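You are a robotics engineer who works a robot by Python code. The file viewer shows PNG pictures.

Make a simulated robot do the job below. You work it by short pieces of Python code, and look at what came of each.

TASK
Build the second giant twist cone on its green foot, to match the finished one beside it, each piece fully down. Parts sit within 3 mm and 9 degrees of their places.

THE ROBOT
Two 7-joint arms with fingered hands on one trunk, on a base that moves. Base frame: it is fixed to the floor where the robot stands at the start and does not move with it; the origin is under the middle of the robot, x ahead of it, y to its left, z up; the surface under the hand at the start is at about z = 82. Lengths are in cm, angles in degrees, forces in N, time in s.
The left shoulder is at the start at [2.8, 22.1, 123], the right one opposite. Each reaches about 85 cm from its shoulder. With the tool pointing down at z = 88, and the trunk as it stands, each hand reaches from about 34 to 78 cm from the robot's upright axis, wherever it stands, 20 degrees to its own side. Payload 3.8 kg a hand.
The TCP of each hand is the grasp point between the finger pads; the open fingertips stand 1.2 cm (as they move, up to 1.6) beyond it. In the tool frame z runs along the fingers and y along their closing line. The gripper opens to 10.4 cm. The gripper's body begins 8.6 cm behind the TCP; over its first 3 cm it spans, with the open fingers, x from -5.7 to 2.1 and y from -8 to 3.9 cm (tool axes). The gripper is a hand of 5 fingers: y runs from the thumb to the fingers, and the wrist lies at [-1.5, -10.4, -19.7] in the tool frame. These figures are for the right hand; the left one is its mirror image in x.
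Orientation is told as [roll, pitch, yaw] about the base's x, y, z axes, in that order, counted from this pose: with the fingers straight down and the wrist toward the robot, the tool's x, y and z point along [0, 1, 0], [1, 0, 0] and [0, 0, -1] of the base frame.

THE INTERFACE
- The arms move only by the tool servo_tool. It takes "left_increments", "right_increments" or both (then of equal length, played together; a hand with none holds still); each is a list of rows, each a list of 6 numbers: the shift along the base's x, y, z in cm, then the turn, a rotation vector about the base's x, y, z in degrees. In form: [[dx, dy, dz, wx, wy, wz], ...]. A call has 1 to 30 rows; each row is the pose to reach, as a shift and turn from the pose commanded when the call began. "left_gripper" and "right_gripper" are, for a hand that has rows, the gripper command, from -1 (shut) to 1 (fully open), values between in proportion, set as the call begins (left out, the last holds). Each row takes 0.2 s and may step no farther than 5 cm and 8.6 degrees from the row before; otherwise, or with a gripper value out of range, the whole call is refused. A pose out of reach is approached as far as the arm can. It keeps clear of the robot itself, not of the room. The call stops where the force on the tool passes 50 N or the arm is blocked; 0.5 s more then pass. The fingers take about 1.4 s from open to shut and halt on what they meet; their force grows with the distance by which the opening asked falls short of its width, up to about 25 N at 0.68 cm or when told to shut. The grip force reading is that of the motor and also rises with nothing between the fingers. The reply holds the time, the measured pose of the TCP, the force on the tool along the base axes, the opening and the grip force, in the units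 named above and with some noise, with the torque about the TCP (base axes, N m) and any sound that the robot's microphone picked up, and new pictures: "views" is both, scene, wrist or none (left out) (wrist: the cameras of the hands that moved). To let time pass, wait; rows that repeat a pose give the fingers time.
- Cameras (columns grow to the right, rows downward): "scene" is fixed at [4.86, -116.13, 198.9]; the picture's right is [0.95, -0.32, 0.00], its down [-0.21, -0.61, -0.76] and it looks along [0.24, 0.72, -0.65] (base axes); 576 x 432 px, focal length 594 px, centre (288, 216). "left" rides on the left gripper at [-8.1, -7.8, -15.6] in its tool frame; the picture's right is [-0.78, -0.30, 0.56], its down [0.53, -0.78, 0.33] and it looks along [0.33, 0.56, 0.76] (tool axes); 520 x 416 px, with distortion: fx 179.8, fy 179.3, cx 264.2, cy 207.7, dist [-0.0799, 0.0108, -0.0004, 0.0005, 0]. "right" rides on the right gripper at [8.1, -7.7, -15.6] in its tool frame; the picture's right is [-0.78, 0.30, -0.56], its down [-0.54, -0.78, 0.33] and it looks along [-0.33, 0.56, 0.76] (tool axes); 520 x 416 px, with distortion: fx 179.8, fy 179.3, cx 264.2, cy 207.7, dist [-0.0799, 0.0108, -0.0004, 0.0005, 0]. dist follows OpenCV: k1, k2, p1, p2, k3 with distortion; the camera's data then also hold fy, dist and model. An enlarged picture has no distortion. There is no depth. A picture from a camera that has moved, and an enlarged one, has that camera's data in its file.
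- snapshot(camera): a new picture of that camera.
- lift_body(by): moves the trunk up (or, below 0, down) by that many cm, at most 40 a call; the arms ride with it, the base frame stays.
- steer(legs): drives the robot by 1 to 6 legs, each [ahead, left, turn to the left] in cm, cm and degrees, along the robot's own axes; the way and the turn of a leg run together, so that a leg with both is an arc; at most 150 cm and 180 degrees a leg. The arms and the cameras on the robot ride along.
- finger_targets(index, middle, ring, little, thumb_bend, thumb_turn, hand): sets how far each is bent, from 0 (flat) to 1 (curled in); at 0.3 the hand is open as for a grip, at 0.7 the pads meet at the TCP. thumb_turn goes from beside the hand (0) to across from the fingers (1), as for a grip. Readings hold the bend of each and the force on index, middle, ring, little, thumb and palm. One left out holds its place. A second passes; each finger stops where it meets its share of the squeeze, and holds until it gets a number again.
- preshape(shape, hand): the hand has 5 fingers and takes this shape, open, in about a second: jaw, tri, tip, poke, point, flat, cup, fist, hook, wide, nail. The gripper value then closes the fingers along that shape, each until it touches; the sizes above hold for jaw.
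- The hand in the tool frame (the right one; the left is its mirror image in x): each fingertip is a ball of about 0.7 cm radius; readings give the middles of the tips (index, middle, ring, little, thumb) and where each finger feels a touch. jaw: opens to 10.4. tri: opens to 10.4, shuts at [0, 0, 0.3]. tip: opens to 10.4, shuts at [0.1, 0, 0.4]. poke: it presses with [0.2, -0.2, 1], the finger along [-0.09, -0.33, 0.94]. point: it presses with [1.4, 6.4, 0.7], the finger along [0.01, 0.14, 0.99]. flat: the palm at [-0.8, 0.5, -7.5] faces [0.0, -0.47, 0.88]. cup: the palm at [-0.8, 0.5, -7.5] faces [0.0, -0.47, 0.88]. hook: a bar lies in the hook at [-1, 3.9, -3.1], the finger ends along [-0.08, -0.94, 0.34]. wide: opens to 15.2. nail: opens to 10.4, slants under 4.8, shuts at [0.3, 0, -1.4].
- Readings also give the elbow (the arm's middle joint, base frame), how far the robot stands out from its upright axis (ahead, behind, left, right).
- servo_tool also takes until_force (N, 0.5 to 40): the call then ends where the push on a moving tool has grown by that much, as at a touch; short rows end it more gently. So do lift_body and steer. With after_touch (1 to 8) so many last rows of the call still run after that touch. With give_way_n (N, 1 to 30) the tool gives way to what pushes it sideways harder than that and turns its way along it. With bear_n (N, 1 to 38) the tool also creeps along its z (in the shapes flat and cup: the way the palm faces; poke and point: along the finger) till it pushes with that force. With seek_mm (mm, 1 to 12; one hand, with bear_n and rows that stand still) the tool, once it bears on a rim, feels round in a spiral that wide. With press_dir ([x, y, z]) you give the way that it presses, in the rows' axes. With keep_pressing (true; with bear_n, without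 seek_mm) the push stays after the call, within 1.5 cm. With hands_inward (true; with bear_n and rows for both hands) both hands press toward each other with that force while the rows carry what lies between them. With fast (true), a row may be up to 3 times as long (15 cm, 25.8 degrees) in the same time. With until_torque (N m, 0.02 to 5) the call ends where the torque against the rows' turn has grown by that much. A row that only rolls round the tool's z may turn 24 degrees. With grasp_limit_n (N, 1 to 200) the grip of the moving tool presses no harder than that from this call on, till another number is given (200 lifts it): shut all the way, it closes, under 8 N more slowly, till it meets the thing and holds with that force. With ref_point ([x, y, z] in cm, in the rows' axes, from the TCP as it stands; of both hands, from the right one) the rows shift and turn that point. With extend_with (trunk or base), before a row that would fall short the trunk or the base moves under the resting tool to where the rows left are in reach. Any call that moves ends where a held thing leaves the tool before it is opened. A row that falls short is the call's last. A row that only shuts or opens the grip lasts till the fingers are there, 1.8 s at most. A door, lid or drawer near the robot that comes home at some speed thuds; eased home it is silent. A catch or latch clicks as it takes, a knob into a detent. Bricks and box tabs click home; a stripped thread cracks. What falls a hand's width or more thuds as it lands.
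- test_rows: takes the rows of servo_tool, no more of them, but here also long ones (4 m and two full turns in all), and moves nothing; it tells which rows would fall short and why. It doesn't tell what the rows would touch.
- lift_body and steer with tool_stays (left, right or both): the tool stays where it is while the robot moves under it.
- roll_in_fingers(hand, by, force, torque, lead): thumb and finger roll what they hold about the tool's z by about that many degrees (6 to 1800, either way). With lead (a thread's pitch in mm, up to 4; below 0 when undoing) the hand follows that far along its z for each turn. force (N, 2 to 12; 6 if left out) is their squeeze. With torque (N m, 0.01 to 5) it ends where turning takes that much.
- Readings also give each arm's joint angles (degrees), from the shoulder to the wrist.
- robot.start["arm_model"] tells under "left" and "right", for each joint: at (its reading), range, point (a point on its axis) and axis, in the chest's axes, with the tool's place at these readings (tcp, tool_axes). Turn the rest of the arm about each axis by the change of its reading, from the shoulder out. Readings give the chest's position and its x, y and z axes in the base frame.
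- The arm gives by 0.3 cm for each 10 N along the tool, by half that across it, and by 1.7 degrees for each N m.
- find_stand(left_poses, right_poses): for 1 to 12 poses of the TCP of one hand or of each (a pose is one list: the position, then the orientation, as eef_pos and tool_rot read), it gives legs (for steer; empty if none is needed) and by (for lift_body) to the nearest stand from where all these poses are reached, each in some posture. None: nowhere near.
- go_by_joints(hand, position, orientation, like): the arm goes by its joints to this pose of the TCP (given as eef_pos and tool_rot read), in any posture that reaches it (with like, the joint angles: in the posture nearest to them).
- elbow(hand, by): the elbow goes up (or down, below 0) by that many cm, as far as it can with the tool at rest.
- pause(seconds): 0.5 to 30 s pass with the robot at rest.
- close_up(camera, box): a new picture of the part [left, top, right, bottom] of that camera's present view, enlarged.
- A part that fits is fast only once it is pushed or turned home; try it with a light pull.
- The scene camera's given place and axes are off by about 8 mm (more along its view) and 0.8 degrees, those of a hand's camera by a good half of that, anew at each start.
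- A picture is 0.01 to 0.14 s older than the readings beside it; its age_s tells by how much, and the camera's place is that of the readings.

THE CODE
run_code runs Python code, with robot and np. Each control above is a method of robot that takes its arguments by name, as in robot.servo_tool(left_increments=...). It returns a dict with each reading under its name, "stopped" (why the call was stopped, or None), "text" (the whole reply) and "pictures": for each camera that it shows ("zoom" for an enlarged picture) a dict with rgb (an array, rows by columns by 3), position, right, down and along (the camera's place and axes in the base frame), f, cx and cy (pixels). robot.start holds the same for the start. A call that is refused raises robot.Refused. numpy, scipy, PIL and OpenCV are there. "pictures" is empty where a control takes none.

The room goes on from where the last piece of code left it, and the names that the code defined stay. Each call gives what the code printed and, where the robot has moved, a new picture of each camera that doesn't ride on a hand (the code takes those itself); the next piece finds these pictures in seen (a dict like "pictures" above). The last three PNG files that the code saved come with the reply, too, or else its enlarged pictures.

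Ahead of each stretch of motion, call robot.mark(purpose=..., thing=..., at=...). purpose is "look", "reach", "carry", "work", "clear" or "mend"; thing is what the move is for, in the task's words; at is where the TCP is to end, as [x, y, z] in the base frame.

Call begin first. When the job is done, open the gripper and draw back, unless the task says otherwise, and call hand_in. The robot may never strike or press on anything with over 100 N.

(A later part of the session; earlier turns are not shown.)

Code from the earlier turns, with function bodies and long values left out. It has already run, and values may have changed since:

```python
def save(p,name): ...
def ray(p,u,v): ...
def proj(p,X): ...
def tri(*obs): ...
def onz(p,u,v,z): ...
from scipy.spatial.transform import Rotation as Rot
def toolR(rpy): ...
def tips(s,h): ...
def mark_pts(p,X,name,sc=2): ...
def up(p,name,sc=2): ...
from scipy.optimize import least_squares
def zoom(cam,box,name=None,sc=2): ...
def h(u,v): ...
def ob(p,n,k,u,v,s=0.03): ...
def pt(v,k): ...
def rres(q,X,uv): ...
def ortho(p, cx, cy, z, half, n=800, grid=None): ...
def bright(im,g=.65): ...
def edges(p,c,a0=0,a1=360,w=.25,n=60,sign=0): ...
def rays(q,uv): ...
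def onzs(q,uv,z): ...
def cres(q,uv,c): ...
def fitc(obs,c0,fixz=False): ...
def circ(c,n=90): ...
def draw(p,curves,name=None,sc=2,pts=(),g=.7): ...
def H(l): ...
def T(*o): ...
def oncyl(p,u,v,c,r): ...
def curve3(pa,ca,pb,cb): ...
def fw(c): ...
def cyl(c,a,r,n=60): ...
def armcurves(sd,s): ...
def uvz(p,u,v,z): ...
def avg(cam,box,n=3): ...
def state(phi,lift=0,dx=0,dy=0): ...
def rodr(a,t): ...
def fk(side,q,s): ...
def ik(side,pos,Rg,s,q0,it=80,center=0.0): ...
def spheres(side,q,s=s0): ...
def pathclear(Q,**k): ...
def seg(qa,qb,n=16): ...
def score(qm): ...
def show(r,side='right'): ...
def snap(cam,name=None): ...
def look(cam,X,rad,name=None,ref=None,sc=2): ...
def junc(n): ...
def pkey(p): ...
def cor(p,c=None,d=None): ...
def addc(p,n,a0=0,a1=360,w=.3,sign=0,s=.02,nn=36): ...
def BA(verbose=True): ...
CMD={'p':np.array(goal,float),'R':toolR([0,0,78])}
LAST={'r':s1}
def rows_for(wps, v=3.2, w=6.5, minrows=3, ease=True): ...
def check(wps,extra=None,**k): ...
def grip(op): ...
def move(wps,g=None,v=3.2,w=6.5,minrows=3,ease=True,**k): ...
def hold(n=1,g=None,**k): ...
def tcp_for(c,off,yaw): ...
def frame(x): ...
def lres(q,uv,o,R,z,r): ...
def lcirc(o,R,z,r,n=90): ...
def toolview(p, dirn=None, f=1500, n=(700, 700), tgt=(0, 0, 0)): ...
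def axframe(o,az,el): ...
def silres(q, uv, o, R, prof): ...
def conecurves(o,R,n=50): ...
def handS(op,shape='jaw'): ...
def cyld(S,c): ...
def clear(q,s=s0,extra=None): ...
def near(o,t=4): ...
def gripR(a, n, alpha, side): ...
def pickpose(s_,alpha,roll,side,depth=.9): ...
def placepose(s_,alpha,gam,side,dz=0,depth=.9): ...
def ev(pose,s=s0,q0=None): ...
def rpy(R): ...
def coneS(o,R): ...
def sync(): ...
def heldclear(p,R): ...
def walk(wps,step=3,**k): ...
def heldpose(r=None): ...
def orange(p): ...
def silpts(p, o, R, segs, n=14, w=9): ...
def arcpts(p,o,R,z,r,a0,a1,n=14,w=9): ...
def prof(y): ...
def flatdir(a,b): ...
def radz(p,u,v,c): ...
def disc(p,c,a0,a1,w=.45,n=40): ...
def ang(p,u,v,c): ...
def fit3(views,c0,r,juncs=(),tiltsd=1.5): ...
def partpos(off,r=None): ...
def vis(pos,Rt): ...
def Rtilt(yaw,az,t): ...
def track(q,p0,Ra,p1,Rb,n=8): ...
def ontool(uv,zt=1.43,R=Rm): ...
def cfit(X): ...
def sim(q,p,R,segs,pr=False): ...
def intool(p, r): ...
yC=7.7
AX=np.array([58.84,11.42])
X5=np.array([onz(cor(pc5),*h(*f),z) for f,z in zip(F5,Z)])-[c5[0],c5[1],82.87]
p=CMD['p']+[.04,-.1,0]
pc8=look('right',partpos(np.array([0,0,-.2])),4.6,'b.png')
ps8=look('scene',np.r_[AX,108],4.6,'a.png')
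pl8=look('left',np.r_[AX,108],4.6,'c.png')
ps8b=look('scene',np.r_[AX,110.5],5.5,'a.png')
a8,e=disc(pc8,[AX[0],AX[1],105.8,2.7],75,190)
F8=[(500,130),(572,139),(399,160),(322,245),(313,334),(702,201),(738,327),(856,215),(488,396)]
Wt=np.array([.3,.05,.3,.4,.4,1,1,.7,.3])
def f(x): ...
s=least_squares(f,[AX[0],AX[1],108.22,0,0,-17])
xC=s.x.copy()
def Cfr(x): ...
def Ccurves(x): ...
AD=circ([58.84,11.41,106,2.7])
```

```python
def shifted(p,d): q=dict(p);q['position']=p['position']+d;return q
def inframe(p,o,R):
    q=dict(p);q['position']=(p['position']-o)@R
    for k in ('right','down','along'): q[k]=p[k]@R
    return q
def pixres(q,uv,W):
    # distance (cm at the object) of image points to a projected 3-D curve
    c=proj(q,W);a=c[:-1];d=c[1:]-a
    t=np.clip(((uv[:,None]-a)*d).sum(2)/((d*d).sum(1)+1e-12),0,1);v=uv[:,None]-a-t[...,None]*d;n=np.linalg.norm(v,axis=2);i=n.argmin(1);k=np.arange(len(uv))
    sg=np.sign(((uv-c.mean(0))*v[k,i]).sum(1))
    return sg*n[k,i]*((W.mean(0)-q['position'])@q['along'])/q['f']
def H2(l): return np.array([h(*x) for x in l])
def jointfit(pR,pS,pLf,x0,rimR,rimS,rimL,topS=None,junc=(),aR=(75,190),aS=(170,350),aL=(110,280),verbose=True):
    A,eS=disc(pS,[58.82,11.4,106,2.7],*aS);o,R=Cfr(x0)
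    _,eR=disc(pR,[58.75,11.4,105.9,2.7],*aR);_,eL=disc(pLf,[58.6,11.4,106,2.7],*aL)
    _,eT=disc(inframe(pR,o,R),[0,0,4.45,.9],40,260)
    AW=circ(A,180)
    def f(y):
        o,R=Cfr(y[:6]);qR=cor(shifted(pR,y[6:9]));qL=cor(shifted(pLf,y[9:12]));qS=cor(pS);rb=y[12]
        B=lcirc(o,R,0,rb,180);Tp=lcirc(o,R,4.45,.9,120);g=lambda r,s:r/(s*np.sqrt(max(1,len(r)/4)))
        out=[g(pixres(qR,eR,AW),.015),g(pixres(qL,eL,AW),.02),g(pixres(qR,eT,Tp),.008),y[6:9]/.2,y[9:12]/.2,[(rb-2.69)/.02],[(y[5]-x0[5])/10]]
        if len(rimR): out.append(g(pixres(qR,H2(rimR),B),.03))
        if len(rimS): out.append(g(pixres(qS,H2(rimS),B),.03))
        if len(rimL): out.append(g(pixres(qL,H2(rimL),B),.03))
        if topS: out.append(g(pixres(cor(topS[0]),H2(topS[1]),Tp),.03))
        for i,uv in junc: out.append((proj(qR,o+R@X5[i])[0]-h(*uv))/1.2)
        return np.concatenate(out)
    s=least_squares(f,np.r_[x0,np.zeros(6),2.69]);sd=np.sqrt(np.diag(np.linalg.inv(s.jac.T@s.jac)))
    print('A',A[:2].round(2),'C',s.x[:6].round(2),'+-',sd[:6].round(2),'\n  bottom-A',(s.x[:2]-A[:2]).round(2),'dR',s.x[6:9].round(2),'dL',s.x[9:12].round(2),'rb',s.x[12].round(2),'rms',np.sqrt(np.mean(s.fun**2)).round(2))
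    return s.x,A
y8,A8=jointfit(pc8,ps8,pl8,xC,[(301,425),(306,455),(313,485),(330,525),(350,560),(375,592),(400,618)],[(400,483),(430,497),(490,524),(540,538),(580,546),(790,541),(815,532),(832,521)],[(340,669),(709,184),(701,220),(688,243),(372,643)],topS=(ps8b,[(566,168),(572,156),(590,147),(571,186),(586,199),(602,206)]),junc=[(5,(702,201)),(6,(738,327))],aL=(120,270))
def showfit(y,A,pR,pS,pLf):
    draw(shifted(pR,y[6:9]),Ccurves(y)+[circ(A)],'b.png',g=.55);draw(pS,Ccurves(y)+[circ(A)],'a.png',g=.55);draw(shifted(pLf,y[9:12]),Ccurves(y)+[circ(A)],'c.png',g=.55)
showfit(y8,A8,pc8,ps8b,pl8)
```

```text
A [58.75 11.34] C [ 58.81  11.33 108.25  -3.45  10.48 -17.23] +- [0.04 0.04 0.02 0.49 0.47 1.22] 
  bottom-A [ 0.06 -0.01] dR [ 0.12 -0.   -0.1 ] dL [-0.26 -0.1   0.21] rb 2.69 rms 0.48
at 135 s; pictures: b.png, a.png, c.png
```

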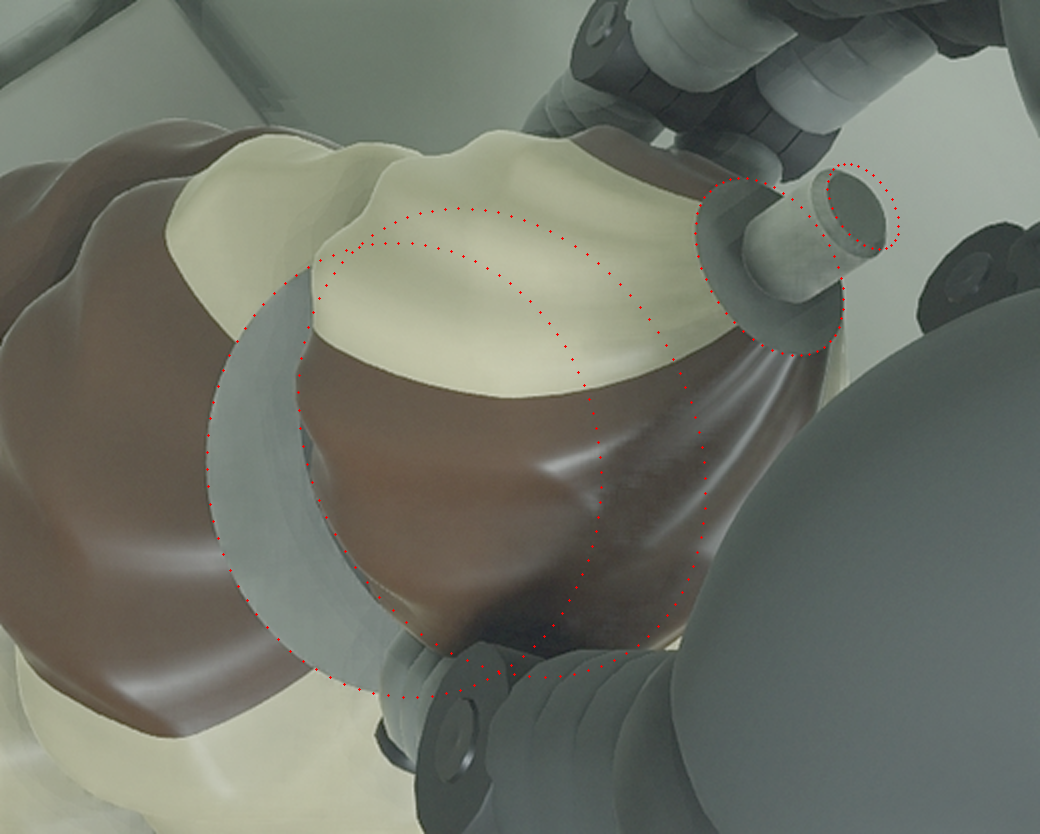

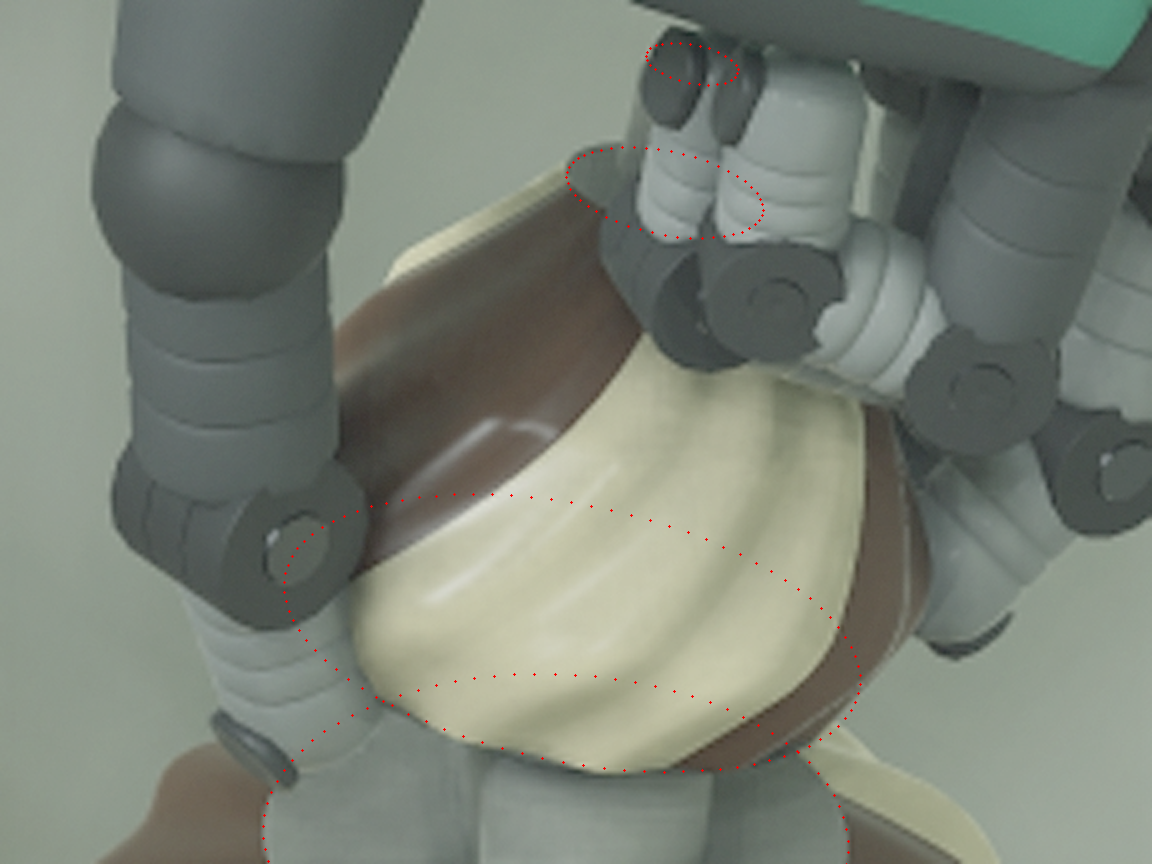

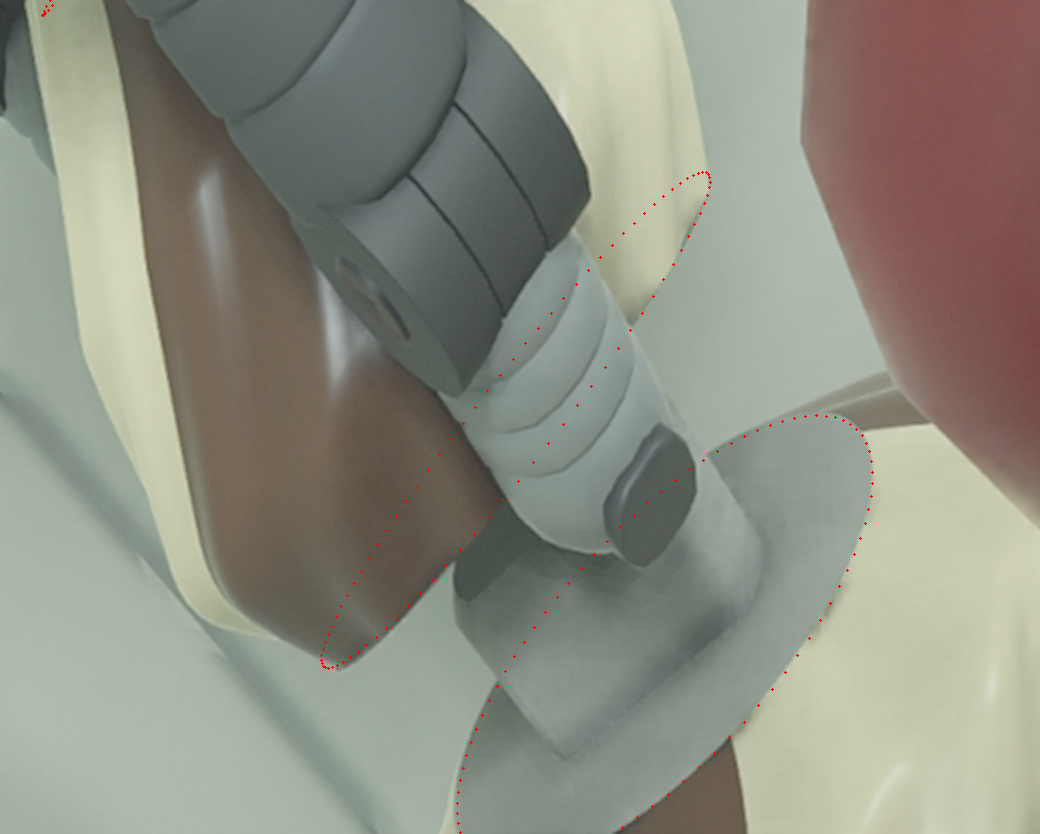

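```python
oC,RC=Cfr(y8);piv=oC-y8[6:9]
dR=Rot.from_euler('z',-16.0,degrees=True).as_matrix()@RC.T
Rn2=dR@CMD['R'];pn2=piv+dR@(CMD['p']-piv)+np.r_[A8[:2]-oC[:2],0]
print(rpy(Rn2).round(1),pn2.round(2))
wp=[(pn2+[0,0,108.5-oC[2]],rpy(Rn2)),(pn2+[0,0,107.95-oC[2]],rpy(Rn2))]
t=check(wp,v=.5,w=3.5)
if t.startswith('every'):
    robot.mark(purpose='mend',thing='top tier (tipped in the fingers; stand it upright over the peg)',at=[float(x) for x in wp[-1][0]])
    r=move(wp,v=.5,w=3.5,until_force=3);r9_=r
    pc9=look('right',partpos(np.array([0,0,-.6])),4.6,'b.png')
    ps9=look('scene',np.r_[AX,108.9],5.2,'a.png')
    pl9=look('left',np.r_[AX,107.6],4.2,'c.png')
```

```text
[  2.2 -11.2   8.2] [ 58.88  11.24 109.02]
7 rows; every row is in reach 
  [ 114.    5. -110.   80.   65.  -57.   81.] {'front': (9.2, 'pip'), 'leftwall': (3.3, 'cam'), 'table': (24.8, 'tip'), 'model': (4.8, 'drum'), 'poster': (29.5, 'elbow'), 'larm': (9.0, 'cam'), 'cherry': (33.5, 'tip'), 'stand': (40.4, 'C'), 'foot': (19.8, 'tip'), 'mfoot': (21.2, 'tip')}
stopped: None t 136.7
   eef_pos [58.9, 11.36, 108.75]
   tool_rot [1.9, -10.9, 7.9]
   wrist_force [0.3, 1.1, -0.1]
   wrist_torque [-0.02, 0.0, -0.02]
   opening 4.77
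   gripper_force 8.9
   finger forces [3.8, 4.3, 0.0, 0.0, 7.4, 0.1]
   fingertips [[0.87, 3.11, 0.35], [-0.85, 2.99, 0.28], [-2.52, -0.58, -6.41], [-3.63, -0.55, -7.09], [0.0, -3.18, 0.17]]
   joint angles [113.3, 4.8, -109.1, 78.9, 65.3, -58.3, 79.9]
   elbow [30.82, -21.61, 131.74]
   chest [-1.1, 0.02, 123.07] ['right_touch: [[0.75, 2.61, 0.3], [-0.65, 2.59, 0.31], -, -, [-0.02, -2.75, 0.04]]']
   cmd [ 58.88  11.24 108.72]
at 137 s; pictures: scene, b.png, a.png, c.png
```

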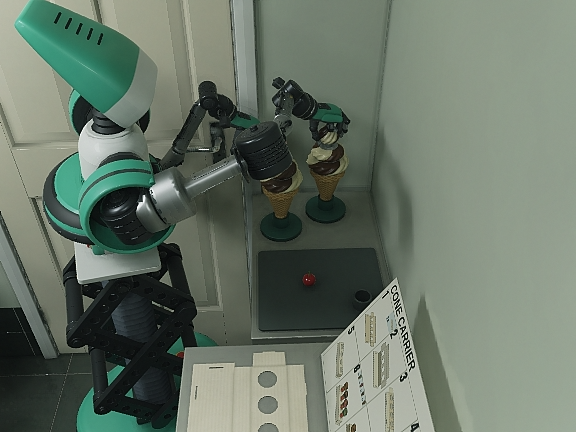

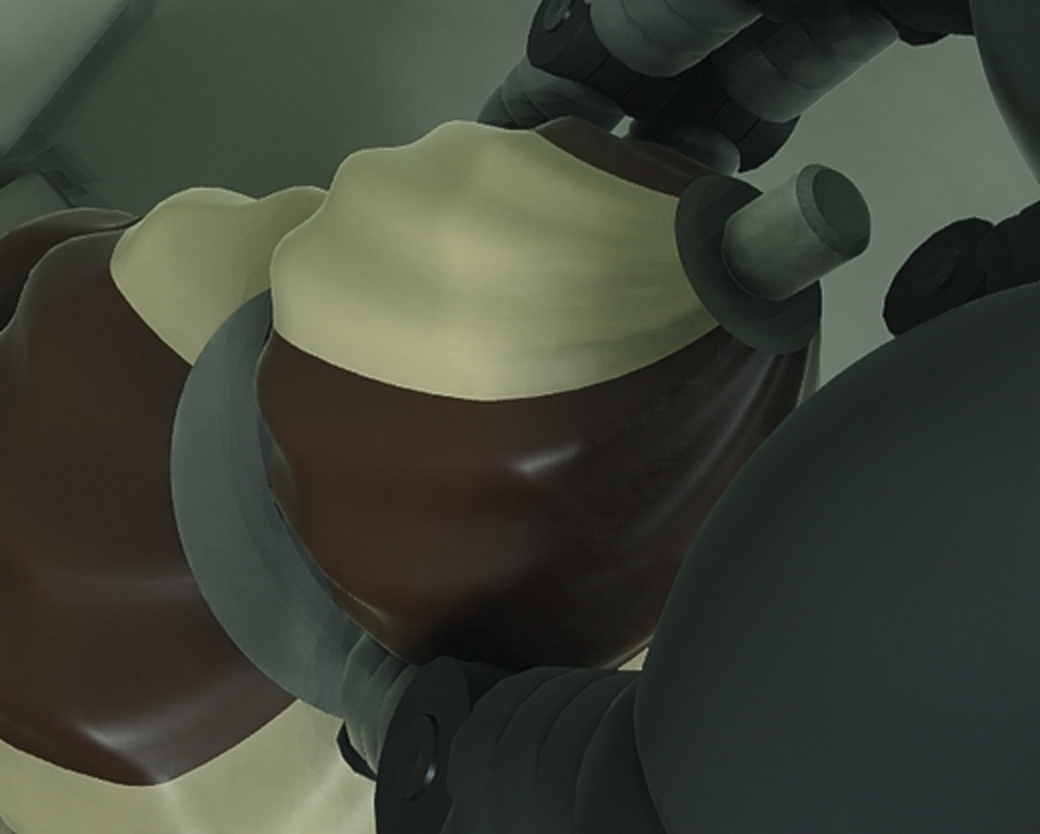

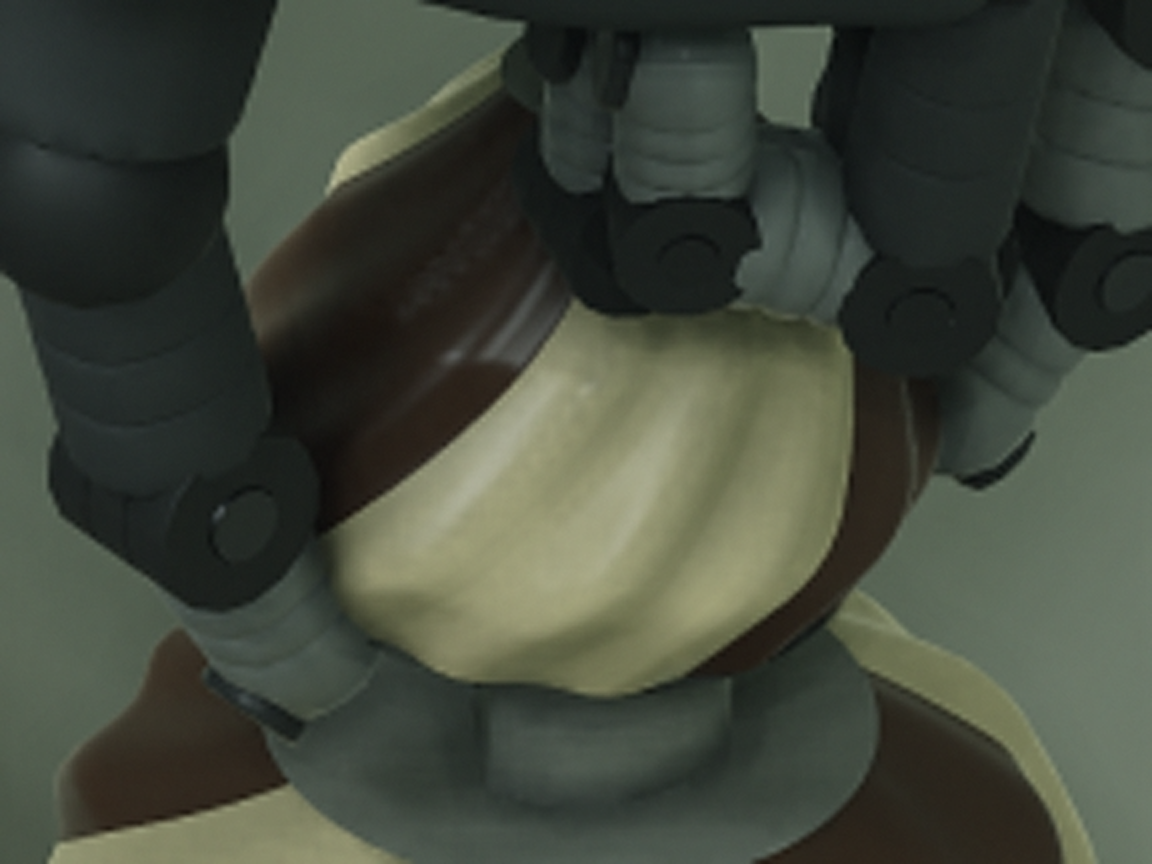

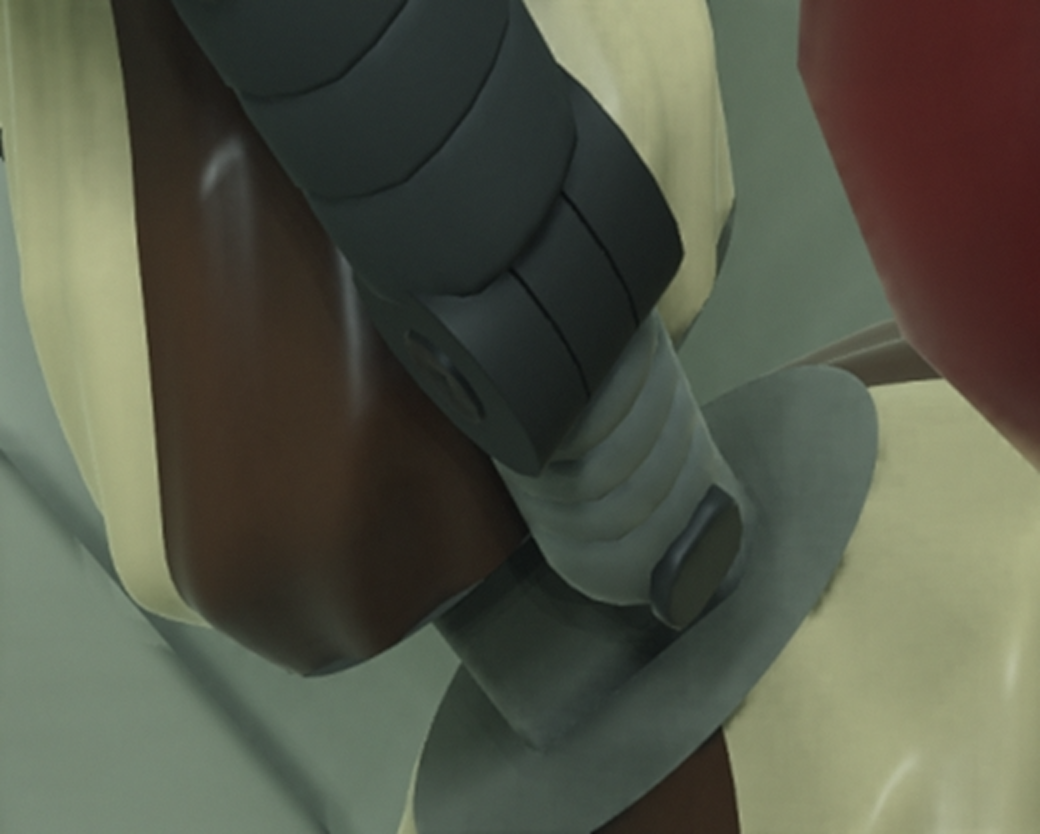

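```python
x0=np.array([58.75,11.4,107.95,0,0,-16])
y9,A9=jointfit(pc9,ps9,pl9,x0,[(260,425),(264,455),(270,490),(295,545),(320,580),(345,612)],[(385,647),(410,660),(500,685),(530,690),(560,692),(785,655),(810,640),(828,624)],[(734,205),(731,235),(724,262),(716,280),(325,675),(350,668),(420,630),(450,608)],topS=(ps9,[(502,68),(508,50),(504,83),(515,100),(535,112)]),junc=[(5,(678,197)),(6,(719,326))],aR=(80,190),aS=(215,350),aL=(120,270))
showfit(y9,A9,pc9,ps9,pl9)
```

```text
A [58.74 11.34] C [ 58.65  11.35 108.05   0.54   1.68 -15.42] +- [0.04 0.04 0.02 0.6  0.44 1.22] 
  bottom-A [-0.09  0.01] dR [ 0.12 -0.1  -0.01] dL [-0.15 -0.11  0.18] rb 2.69 rms 0.45
at 137 s; pictures: b.png, a.png, c.png
```

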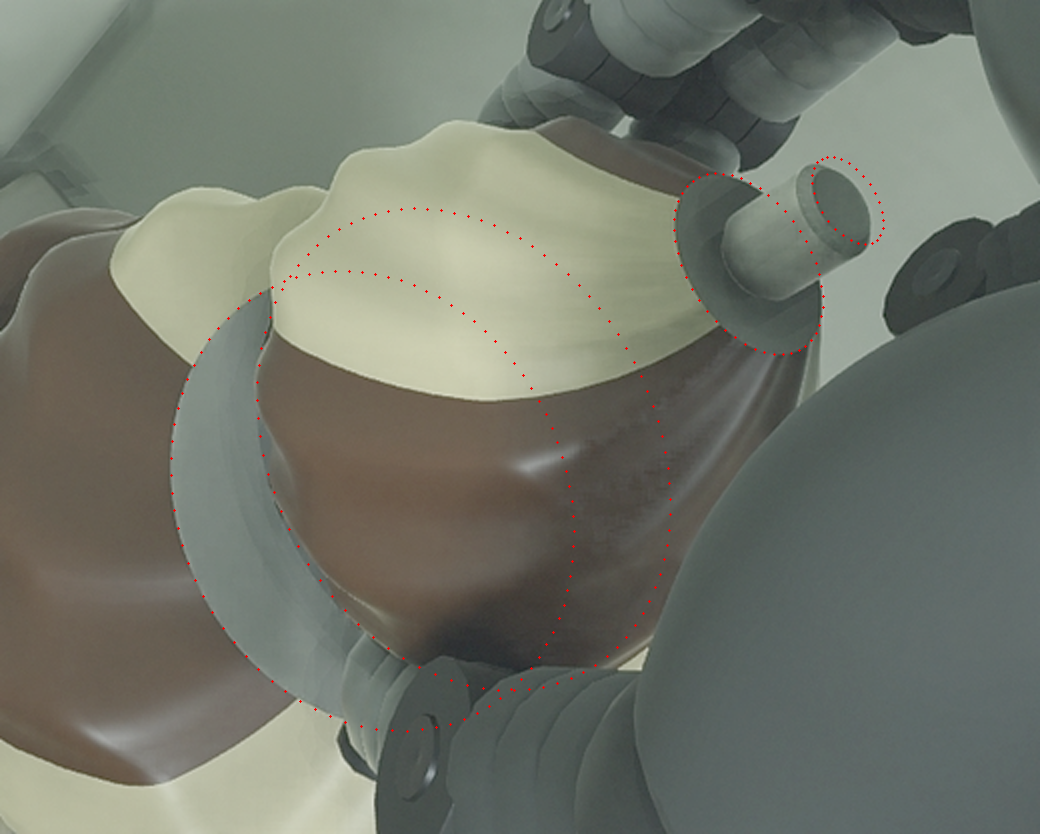

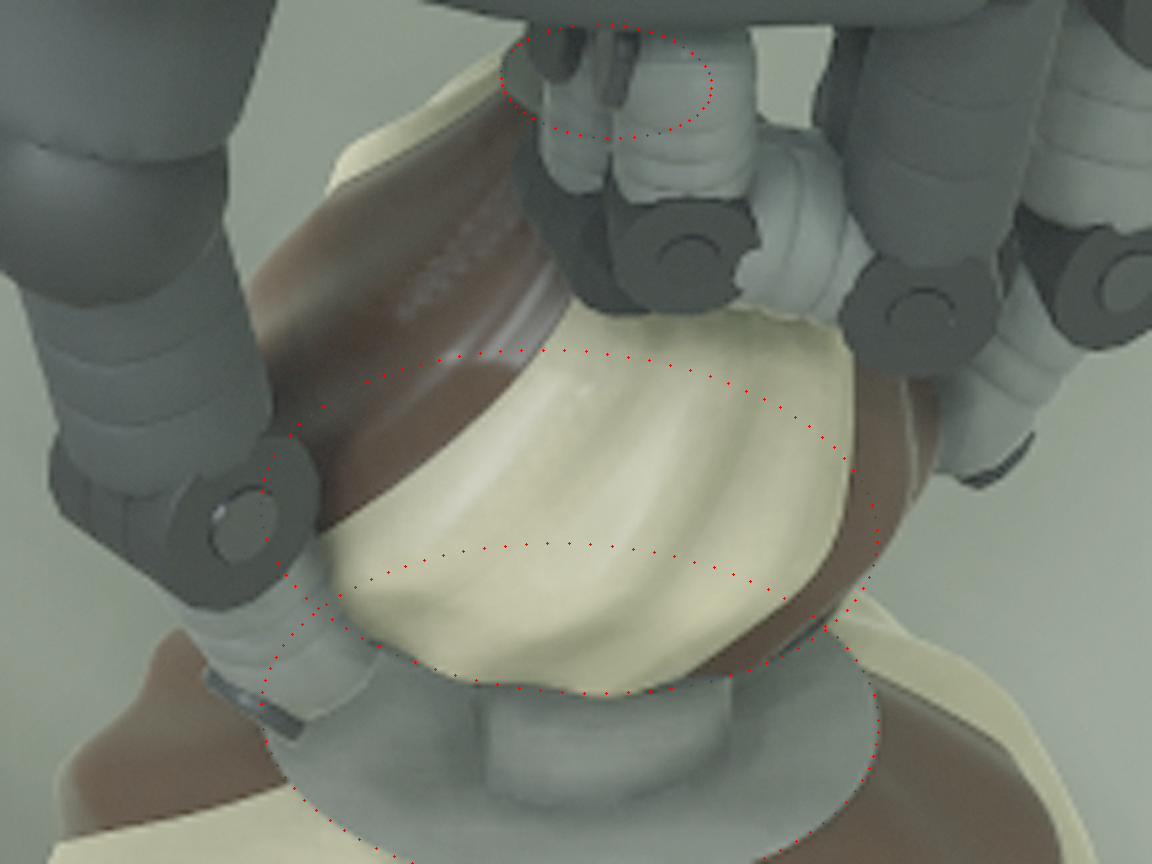

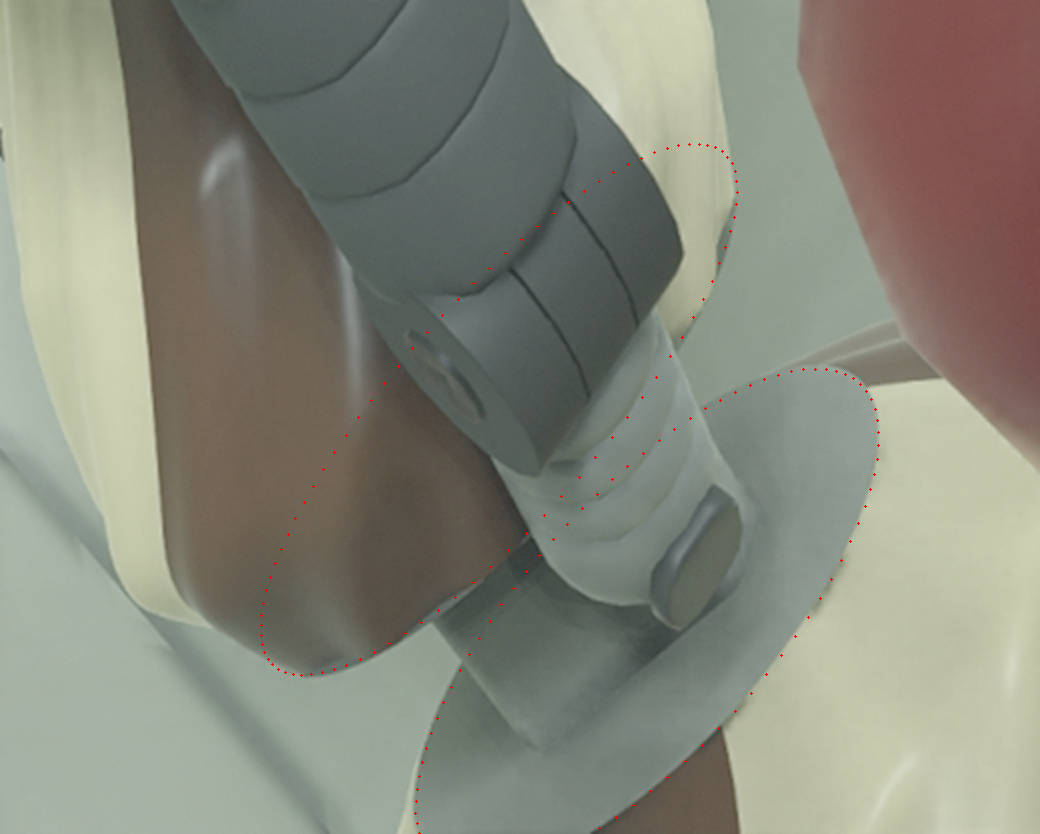

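```python
e9=rpy(CMD['R']);p=CMD['p']+[.05,0,0]
robot.mark(purpose='carry',thing='top tier',at=[float(p[0]),float(p[1]),float(p[2]-1.0)])
r=move([(p+[0,0,-1.0],e9)],v=.17,ease=False,until_force=2.0);r10_=r
pc10=look('right',partpos(np.array([0,0,-.6])),4.6,'b.png')
ps10=look('scene',np.r_[AX,108.4],5.2,'a.png')
pl10=look('left',np.r_[AX,107.3],4.2,'c.png')
```

```text
stopped: None t 138.8
   eef_pos [59.0, 11.32, 107.69]
   tool_rot [1.9, -10.9, 7.9]
   wrist_force [-0.2, 0.5, -0.7]
   wrist_torque [-0.02, 0.03, -0.02]
   opening 4.71
   gripper_force 8.7
   finger forces [3.7, 2.9, 0.0, 0.0, 6.7, 0.0]
   fingertips [[0.9, 3.11, 0.43], [-0.87, 3.04, 0.38], [-2.52, -0.58, -6.41], [-3.63, -0.55, -7.09], [0.04, -3.1, 0.25]]
   joint angles [112.8, 4.5, -110.4, 78.8, 64.6, -57.3, 81.0]
   elbow [31.04, -21.51, 131.75]
   chest [-1.2, 0.12, 123.28] ['right_touch: [[0.9, 2.58, 0.27], [-0.65, 2.51, 0.37], -, -, [0.0, -2.72, 0.2]]']
   cmd [ 58.93  11.24 107.72]
at 139 s; pictures: scene, b.png, a.png, c.png
```

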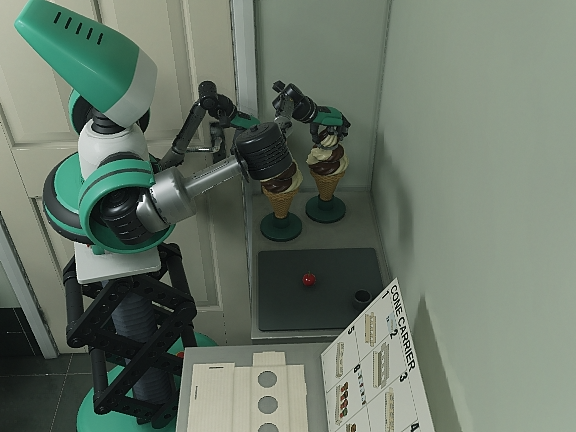

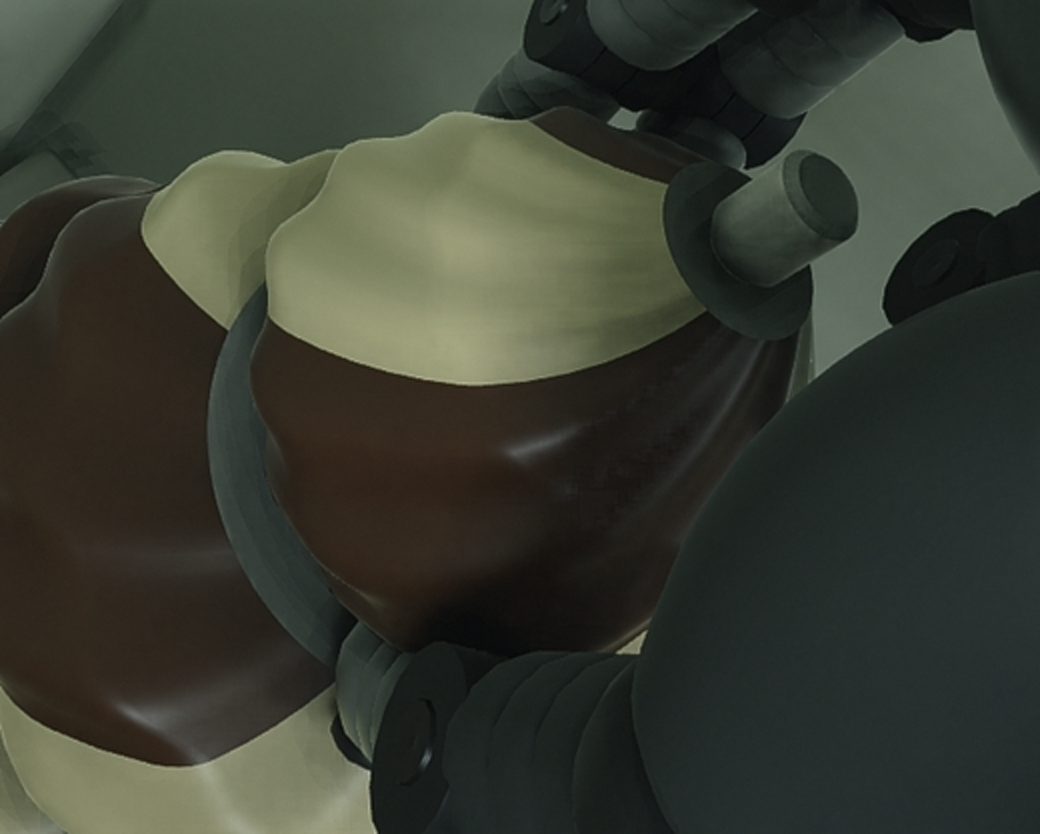

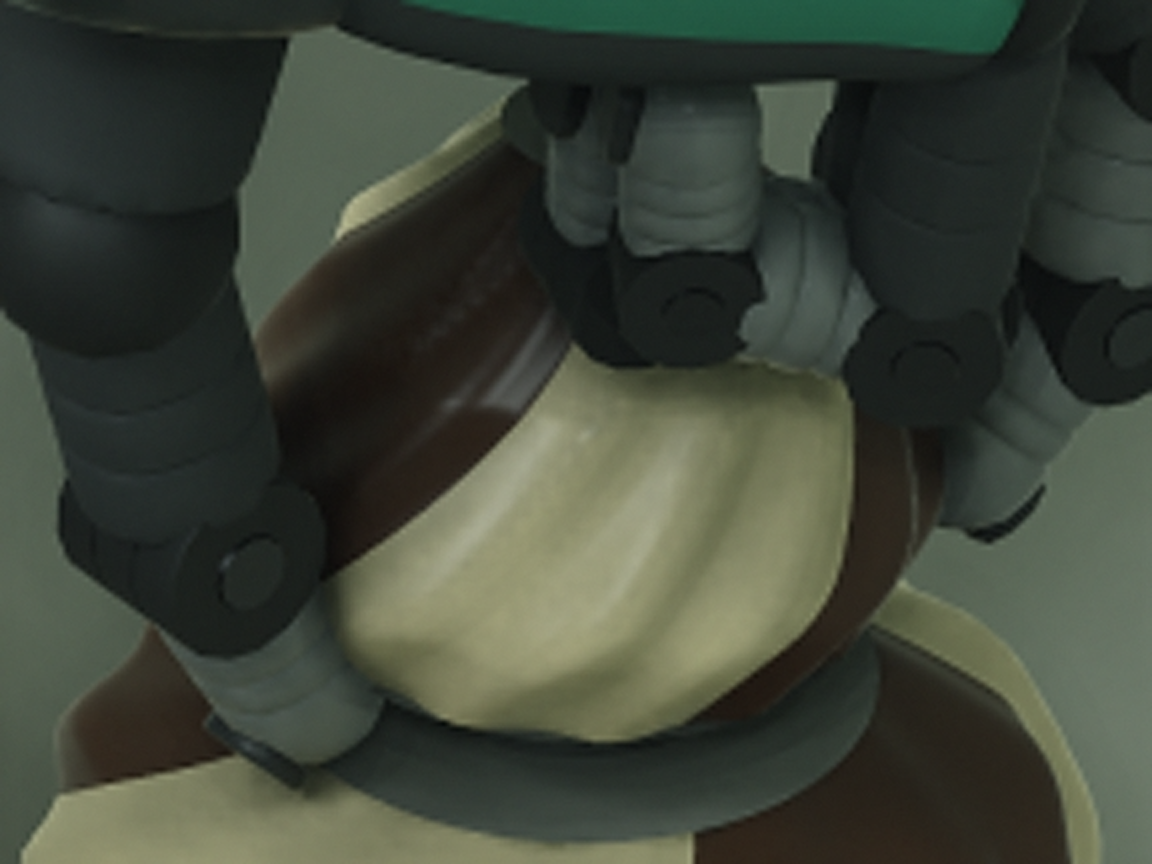

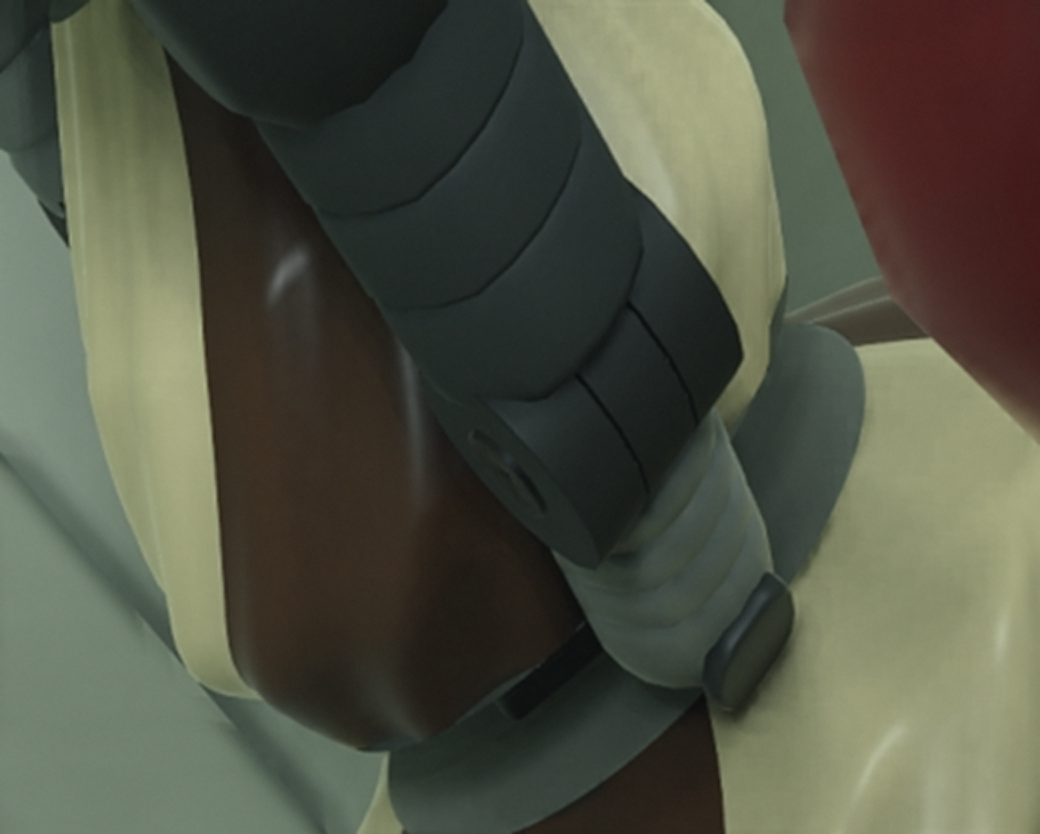

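```python
robot.mark(purpose='clear',thing='top tier',at=[float(x) for x in CMD['p']])
r=hold(4,g=grip(7.8));r11_=r
pc11=look('right',partpos(np.array([0,0,.2])),4.6,'b.png')
ps11=look('scene',np.r_[AX,108.0],5.2,'a.png')
pl11=look('left',np.r_[AX,107.0],4.2,'c.png')
```

```text
stopped: None t 140.8
   eef_pos [59.01, 11.33, 107.64]
   tool_rot [1.9, -10.9, 7.9]
   wrist_force [-0.1, 0.9, 0.1]
   wrist_torque [0.02, -0.03, -0.02]
   opening 7.87
   gripper_force 0.1
   finger forces [0.1, 0.1, 0.0, 0.0, 0.1, 0.0]
   fingertips [[0.92, 4.58, 0.41], [-1.01, 4.6, 0.44], [-2.53, -0.72, -5.57], [-3.63, -0.75, -6.24], [0.01, -4.68, 0.33]]
   joint angles [112.8, 4.4, -110.4, 78.7, 64.6, -57.3, 81.0]
   elbow [31.09, -21.33, 131.46]
   chest [-1.2, 0.12, 123.27] []
at 141 s; pictures: scene, b.png, a.png, c.png
```

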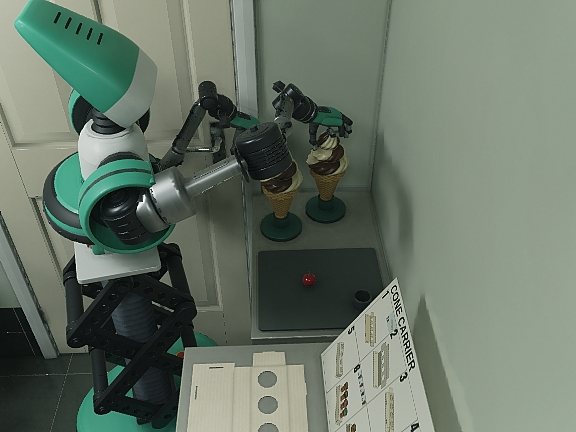

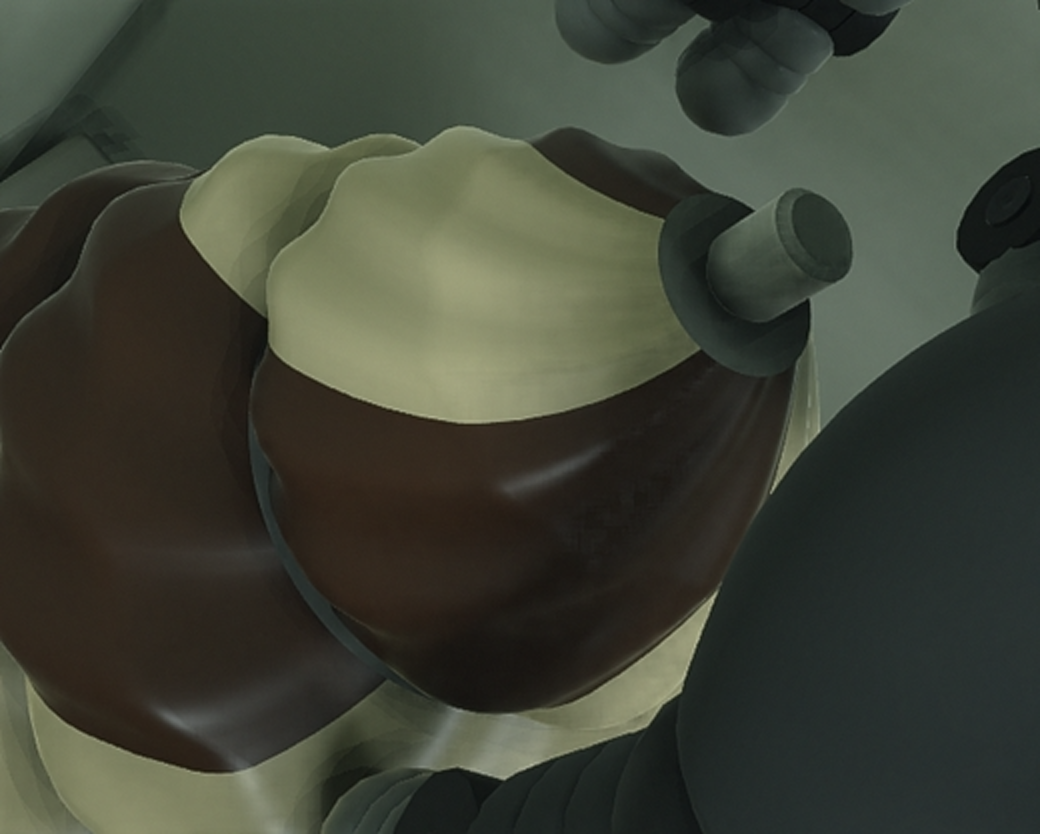

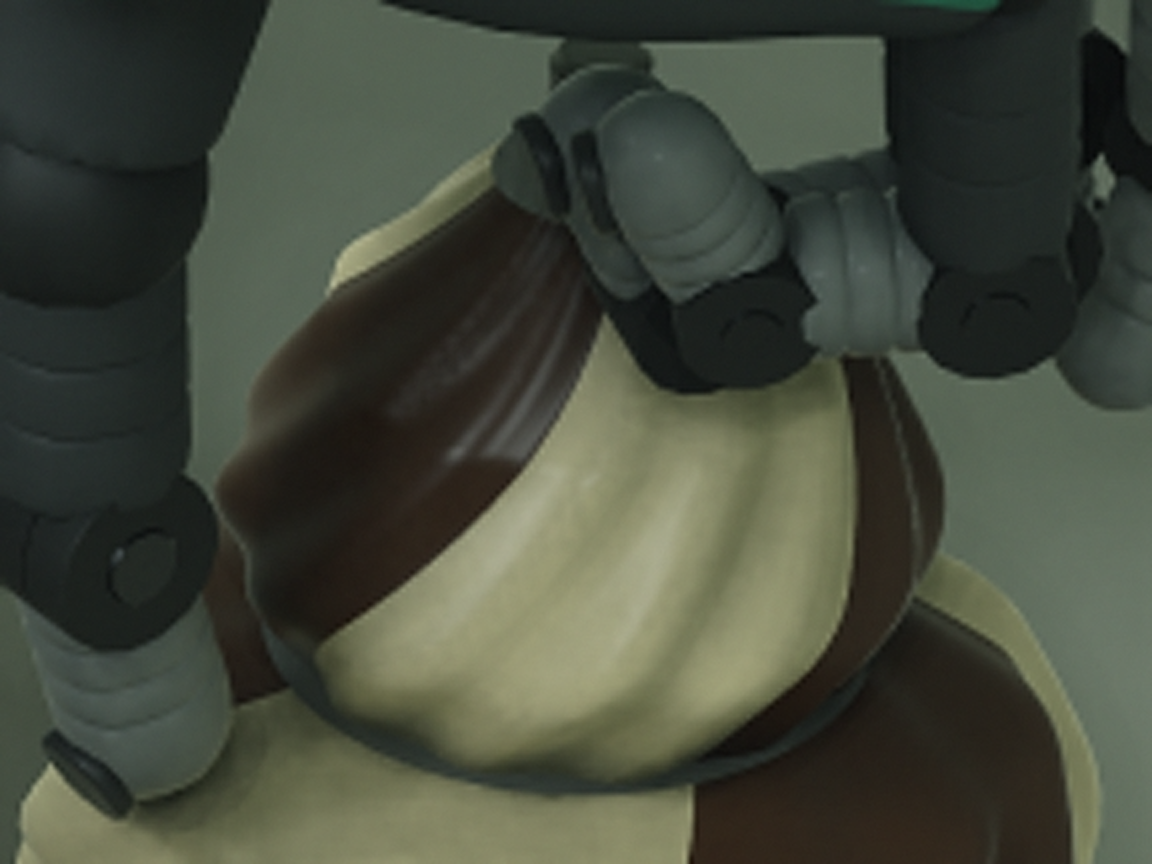

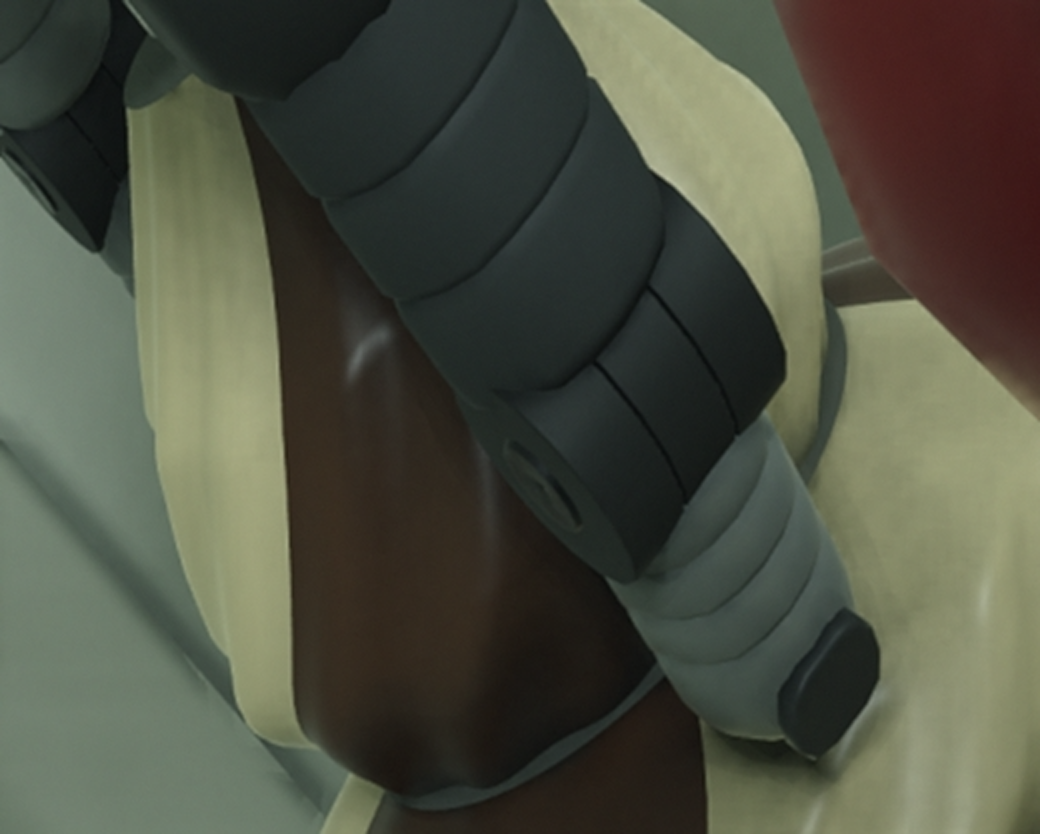

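```python
a11,e=disc(pc11,[58.7,11.4,106.0,2.7],115,185);print('A in right',a11.round(2),len(e))
for z in (110.3,110.45,110.6):
    c11,e=disc(pc11,[58.7,11.4,z,.9],40,250);s11,e2=disc(ps11,[58.8,11.4,z,.9],110,215,w=.2);print(z,c11[:2].round(2),len(e),s11[:2].round(2),len(e2))
print(ang(pc11,664,217,c11),ang(pc11,700,349,c11))
chS=look('scene',[43.6,-16.2,85],3.2,'a.png')
chL=look('left',[43.6,-16.2,85],3.2,'b.png')
mL=look('left',[43.55,8.05,113],3.2,'c.png')
```

```text
A in right [ 58.71  11.37 106.     2.7 ] 29
110.3 [58.97 11.28] 36 [58.98 11.83] 35
110.45 [58.85 11.36] 36 [58.89 11.61] 35
110.6 [58.72 11.43] 37 [58.8 11.4] 35
84.20747383968278 170.74228628901514
at 141 s; pictures: a.png, b.png, c.png
```

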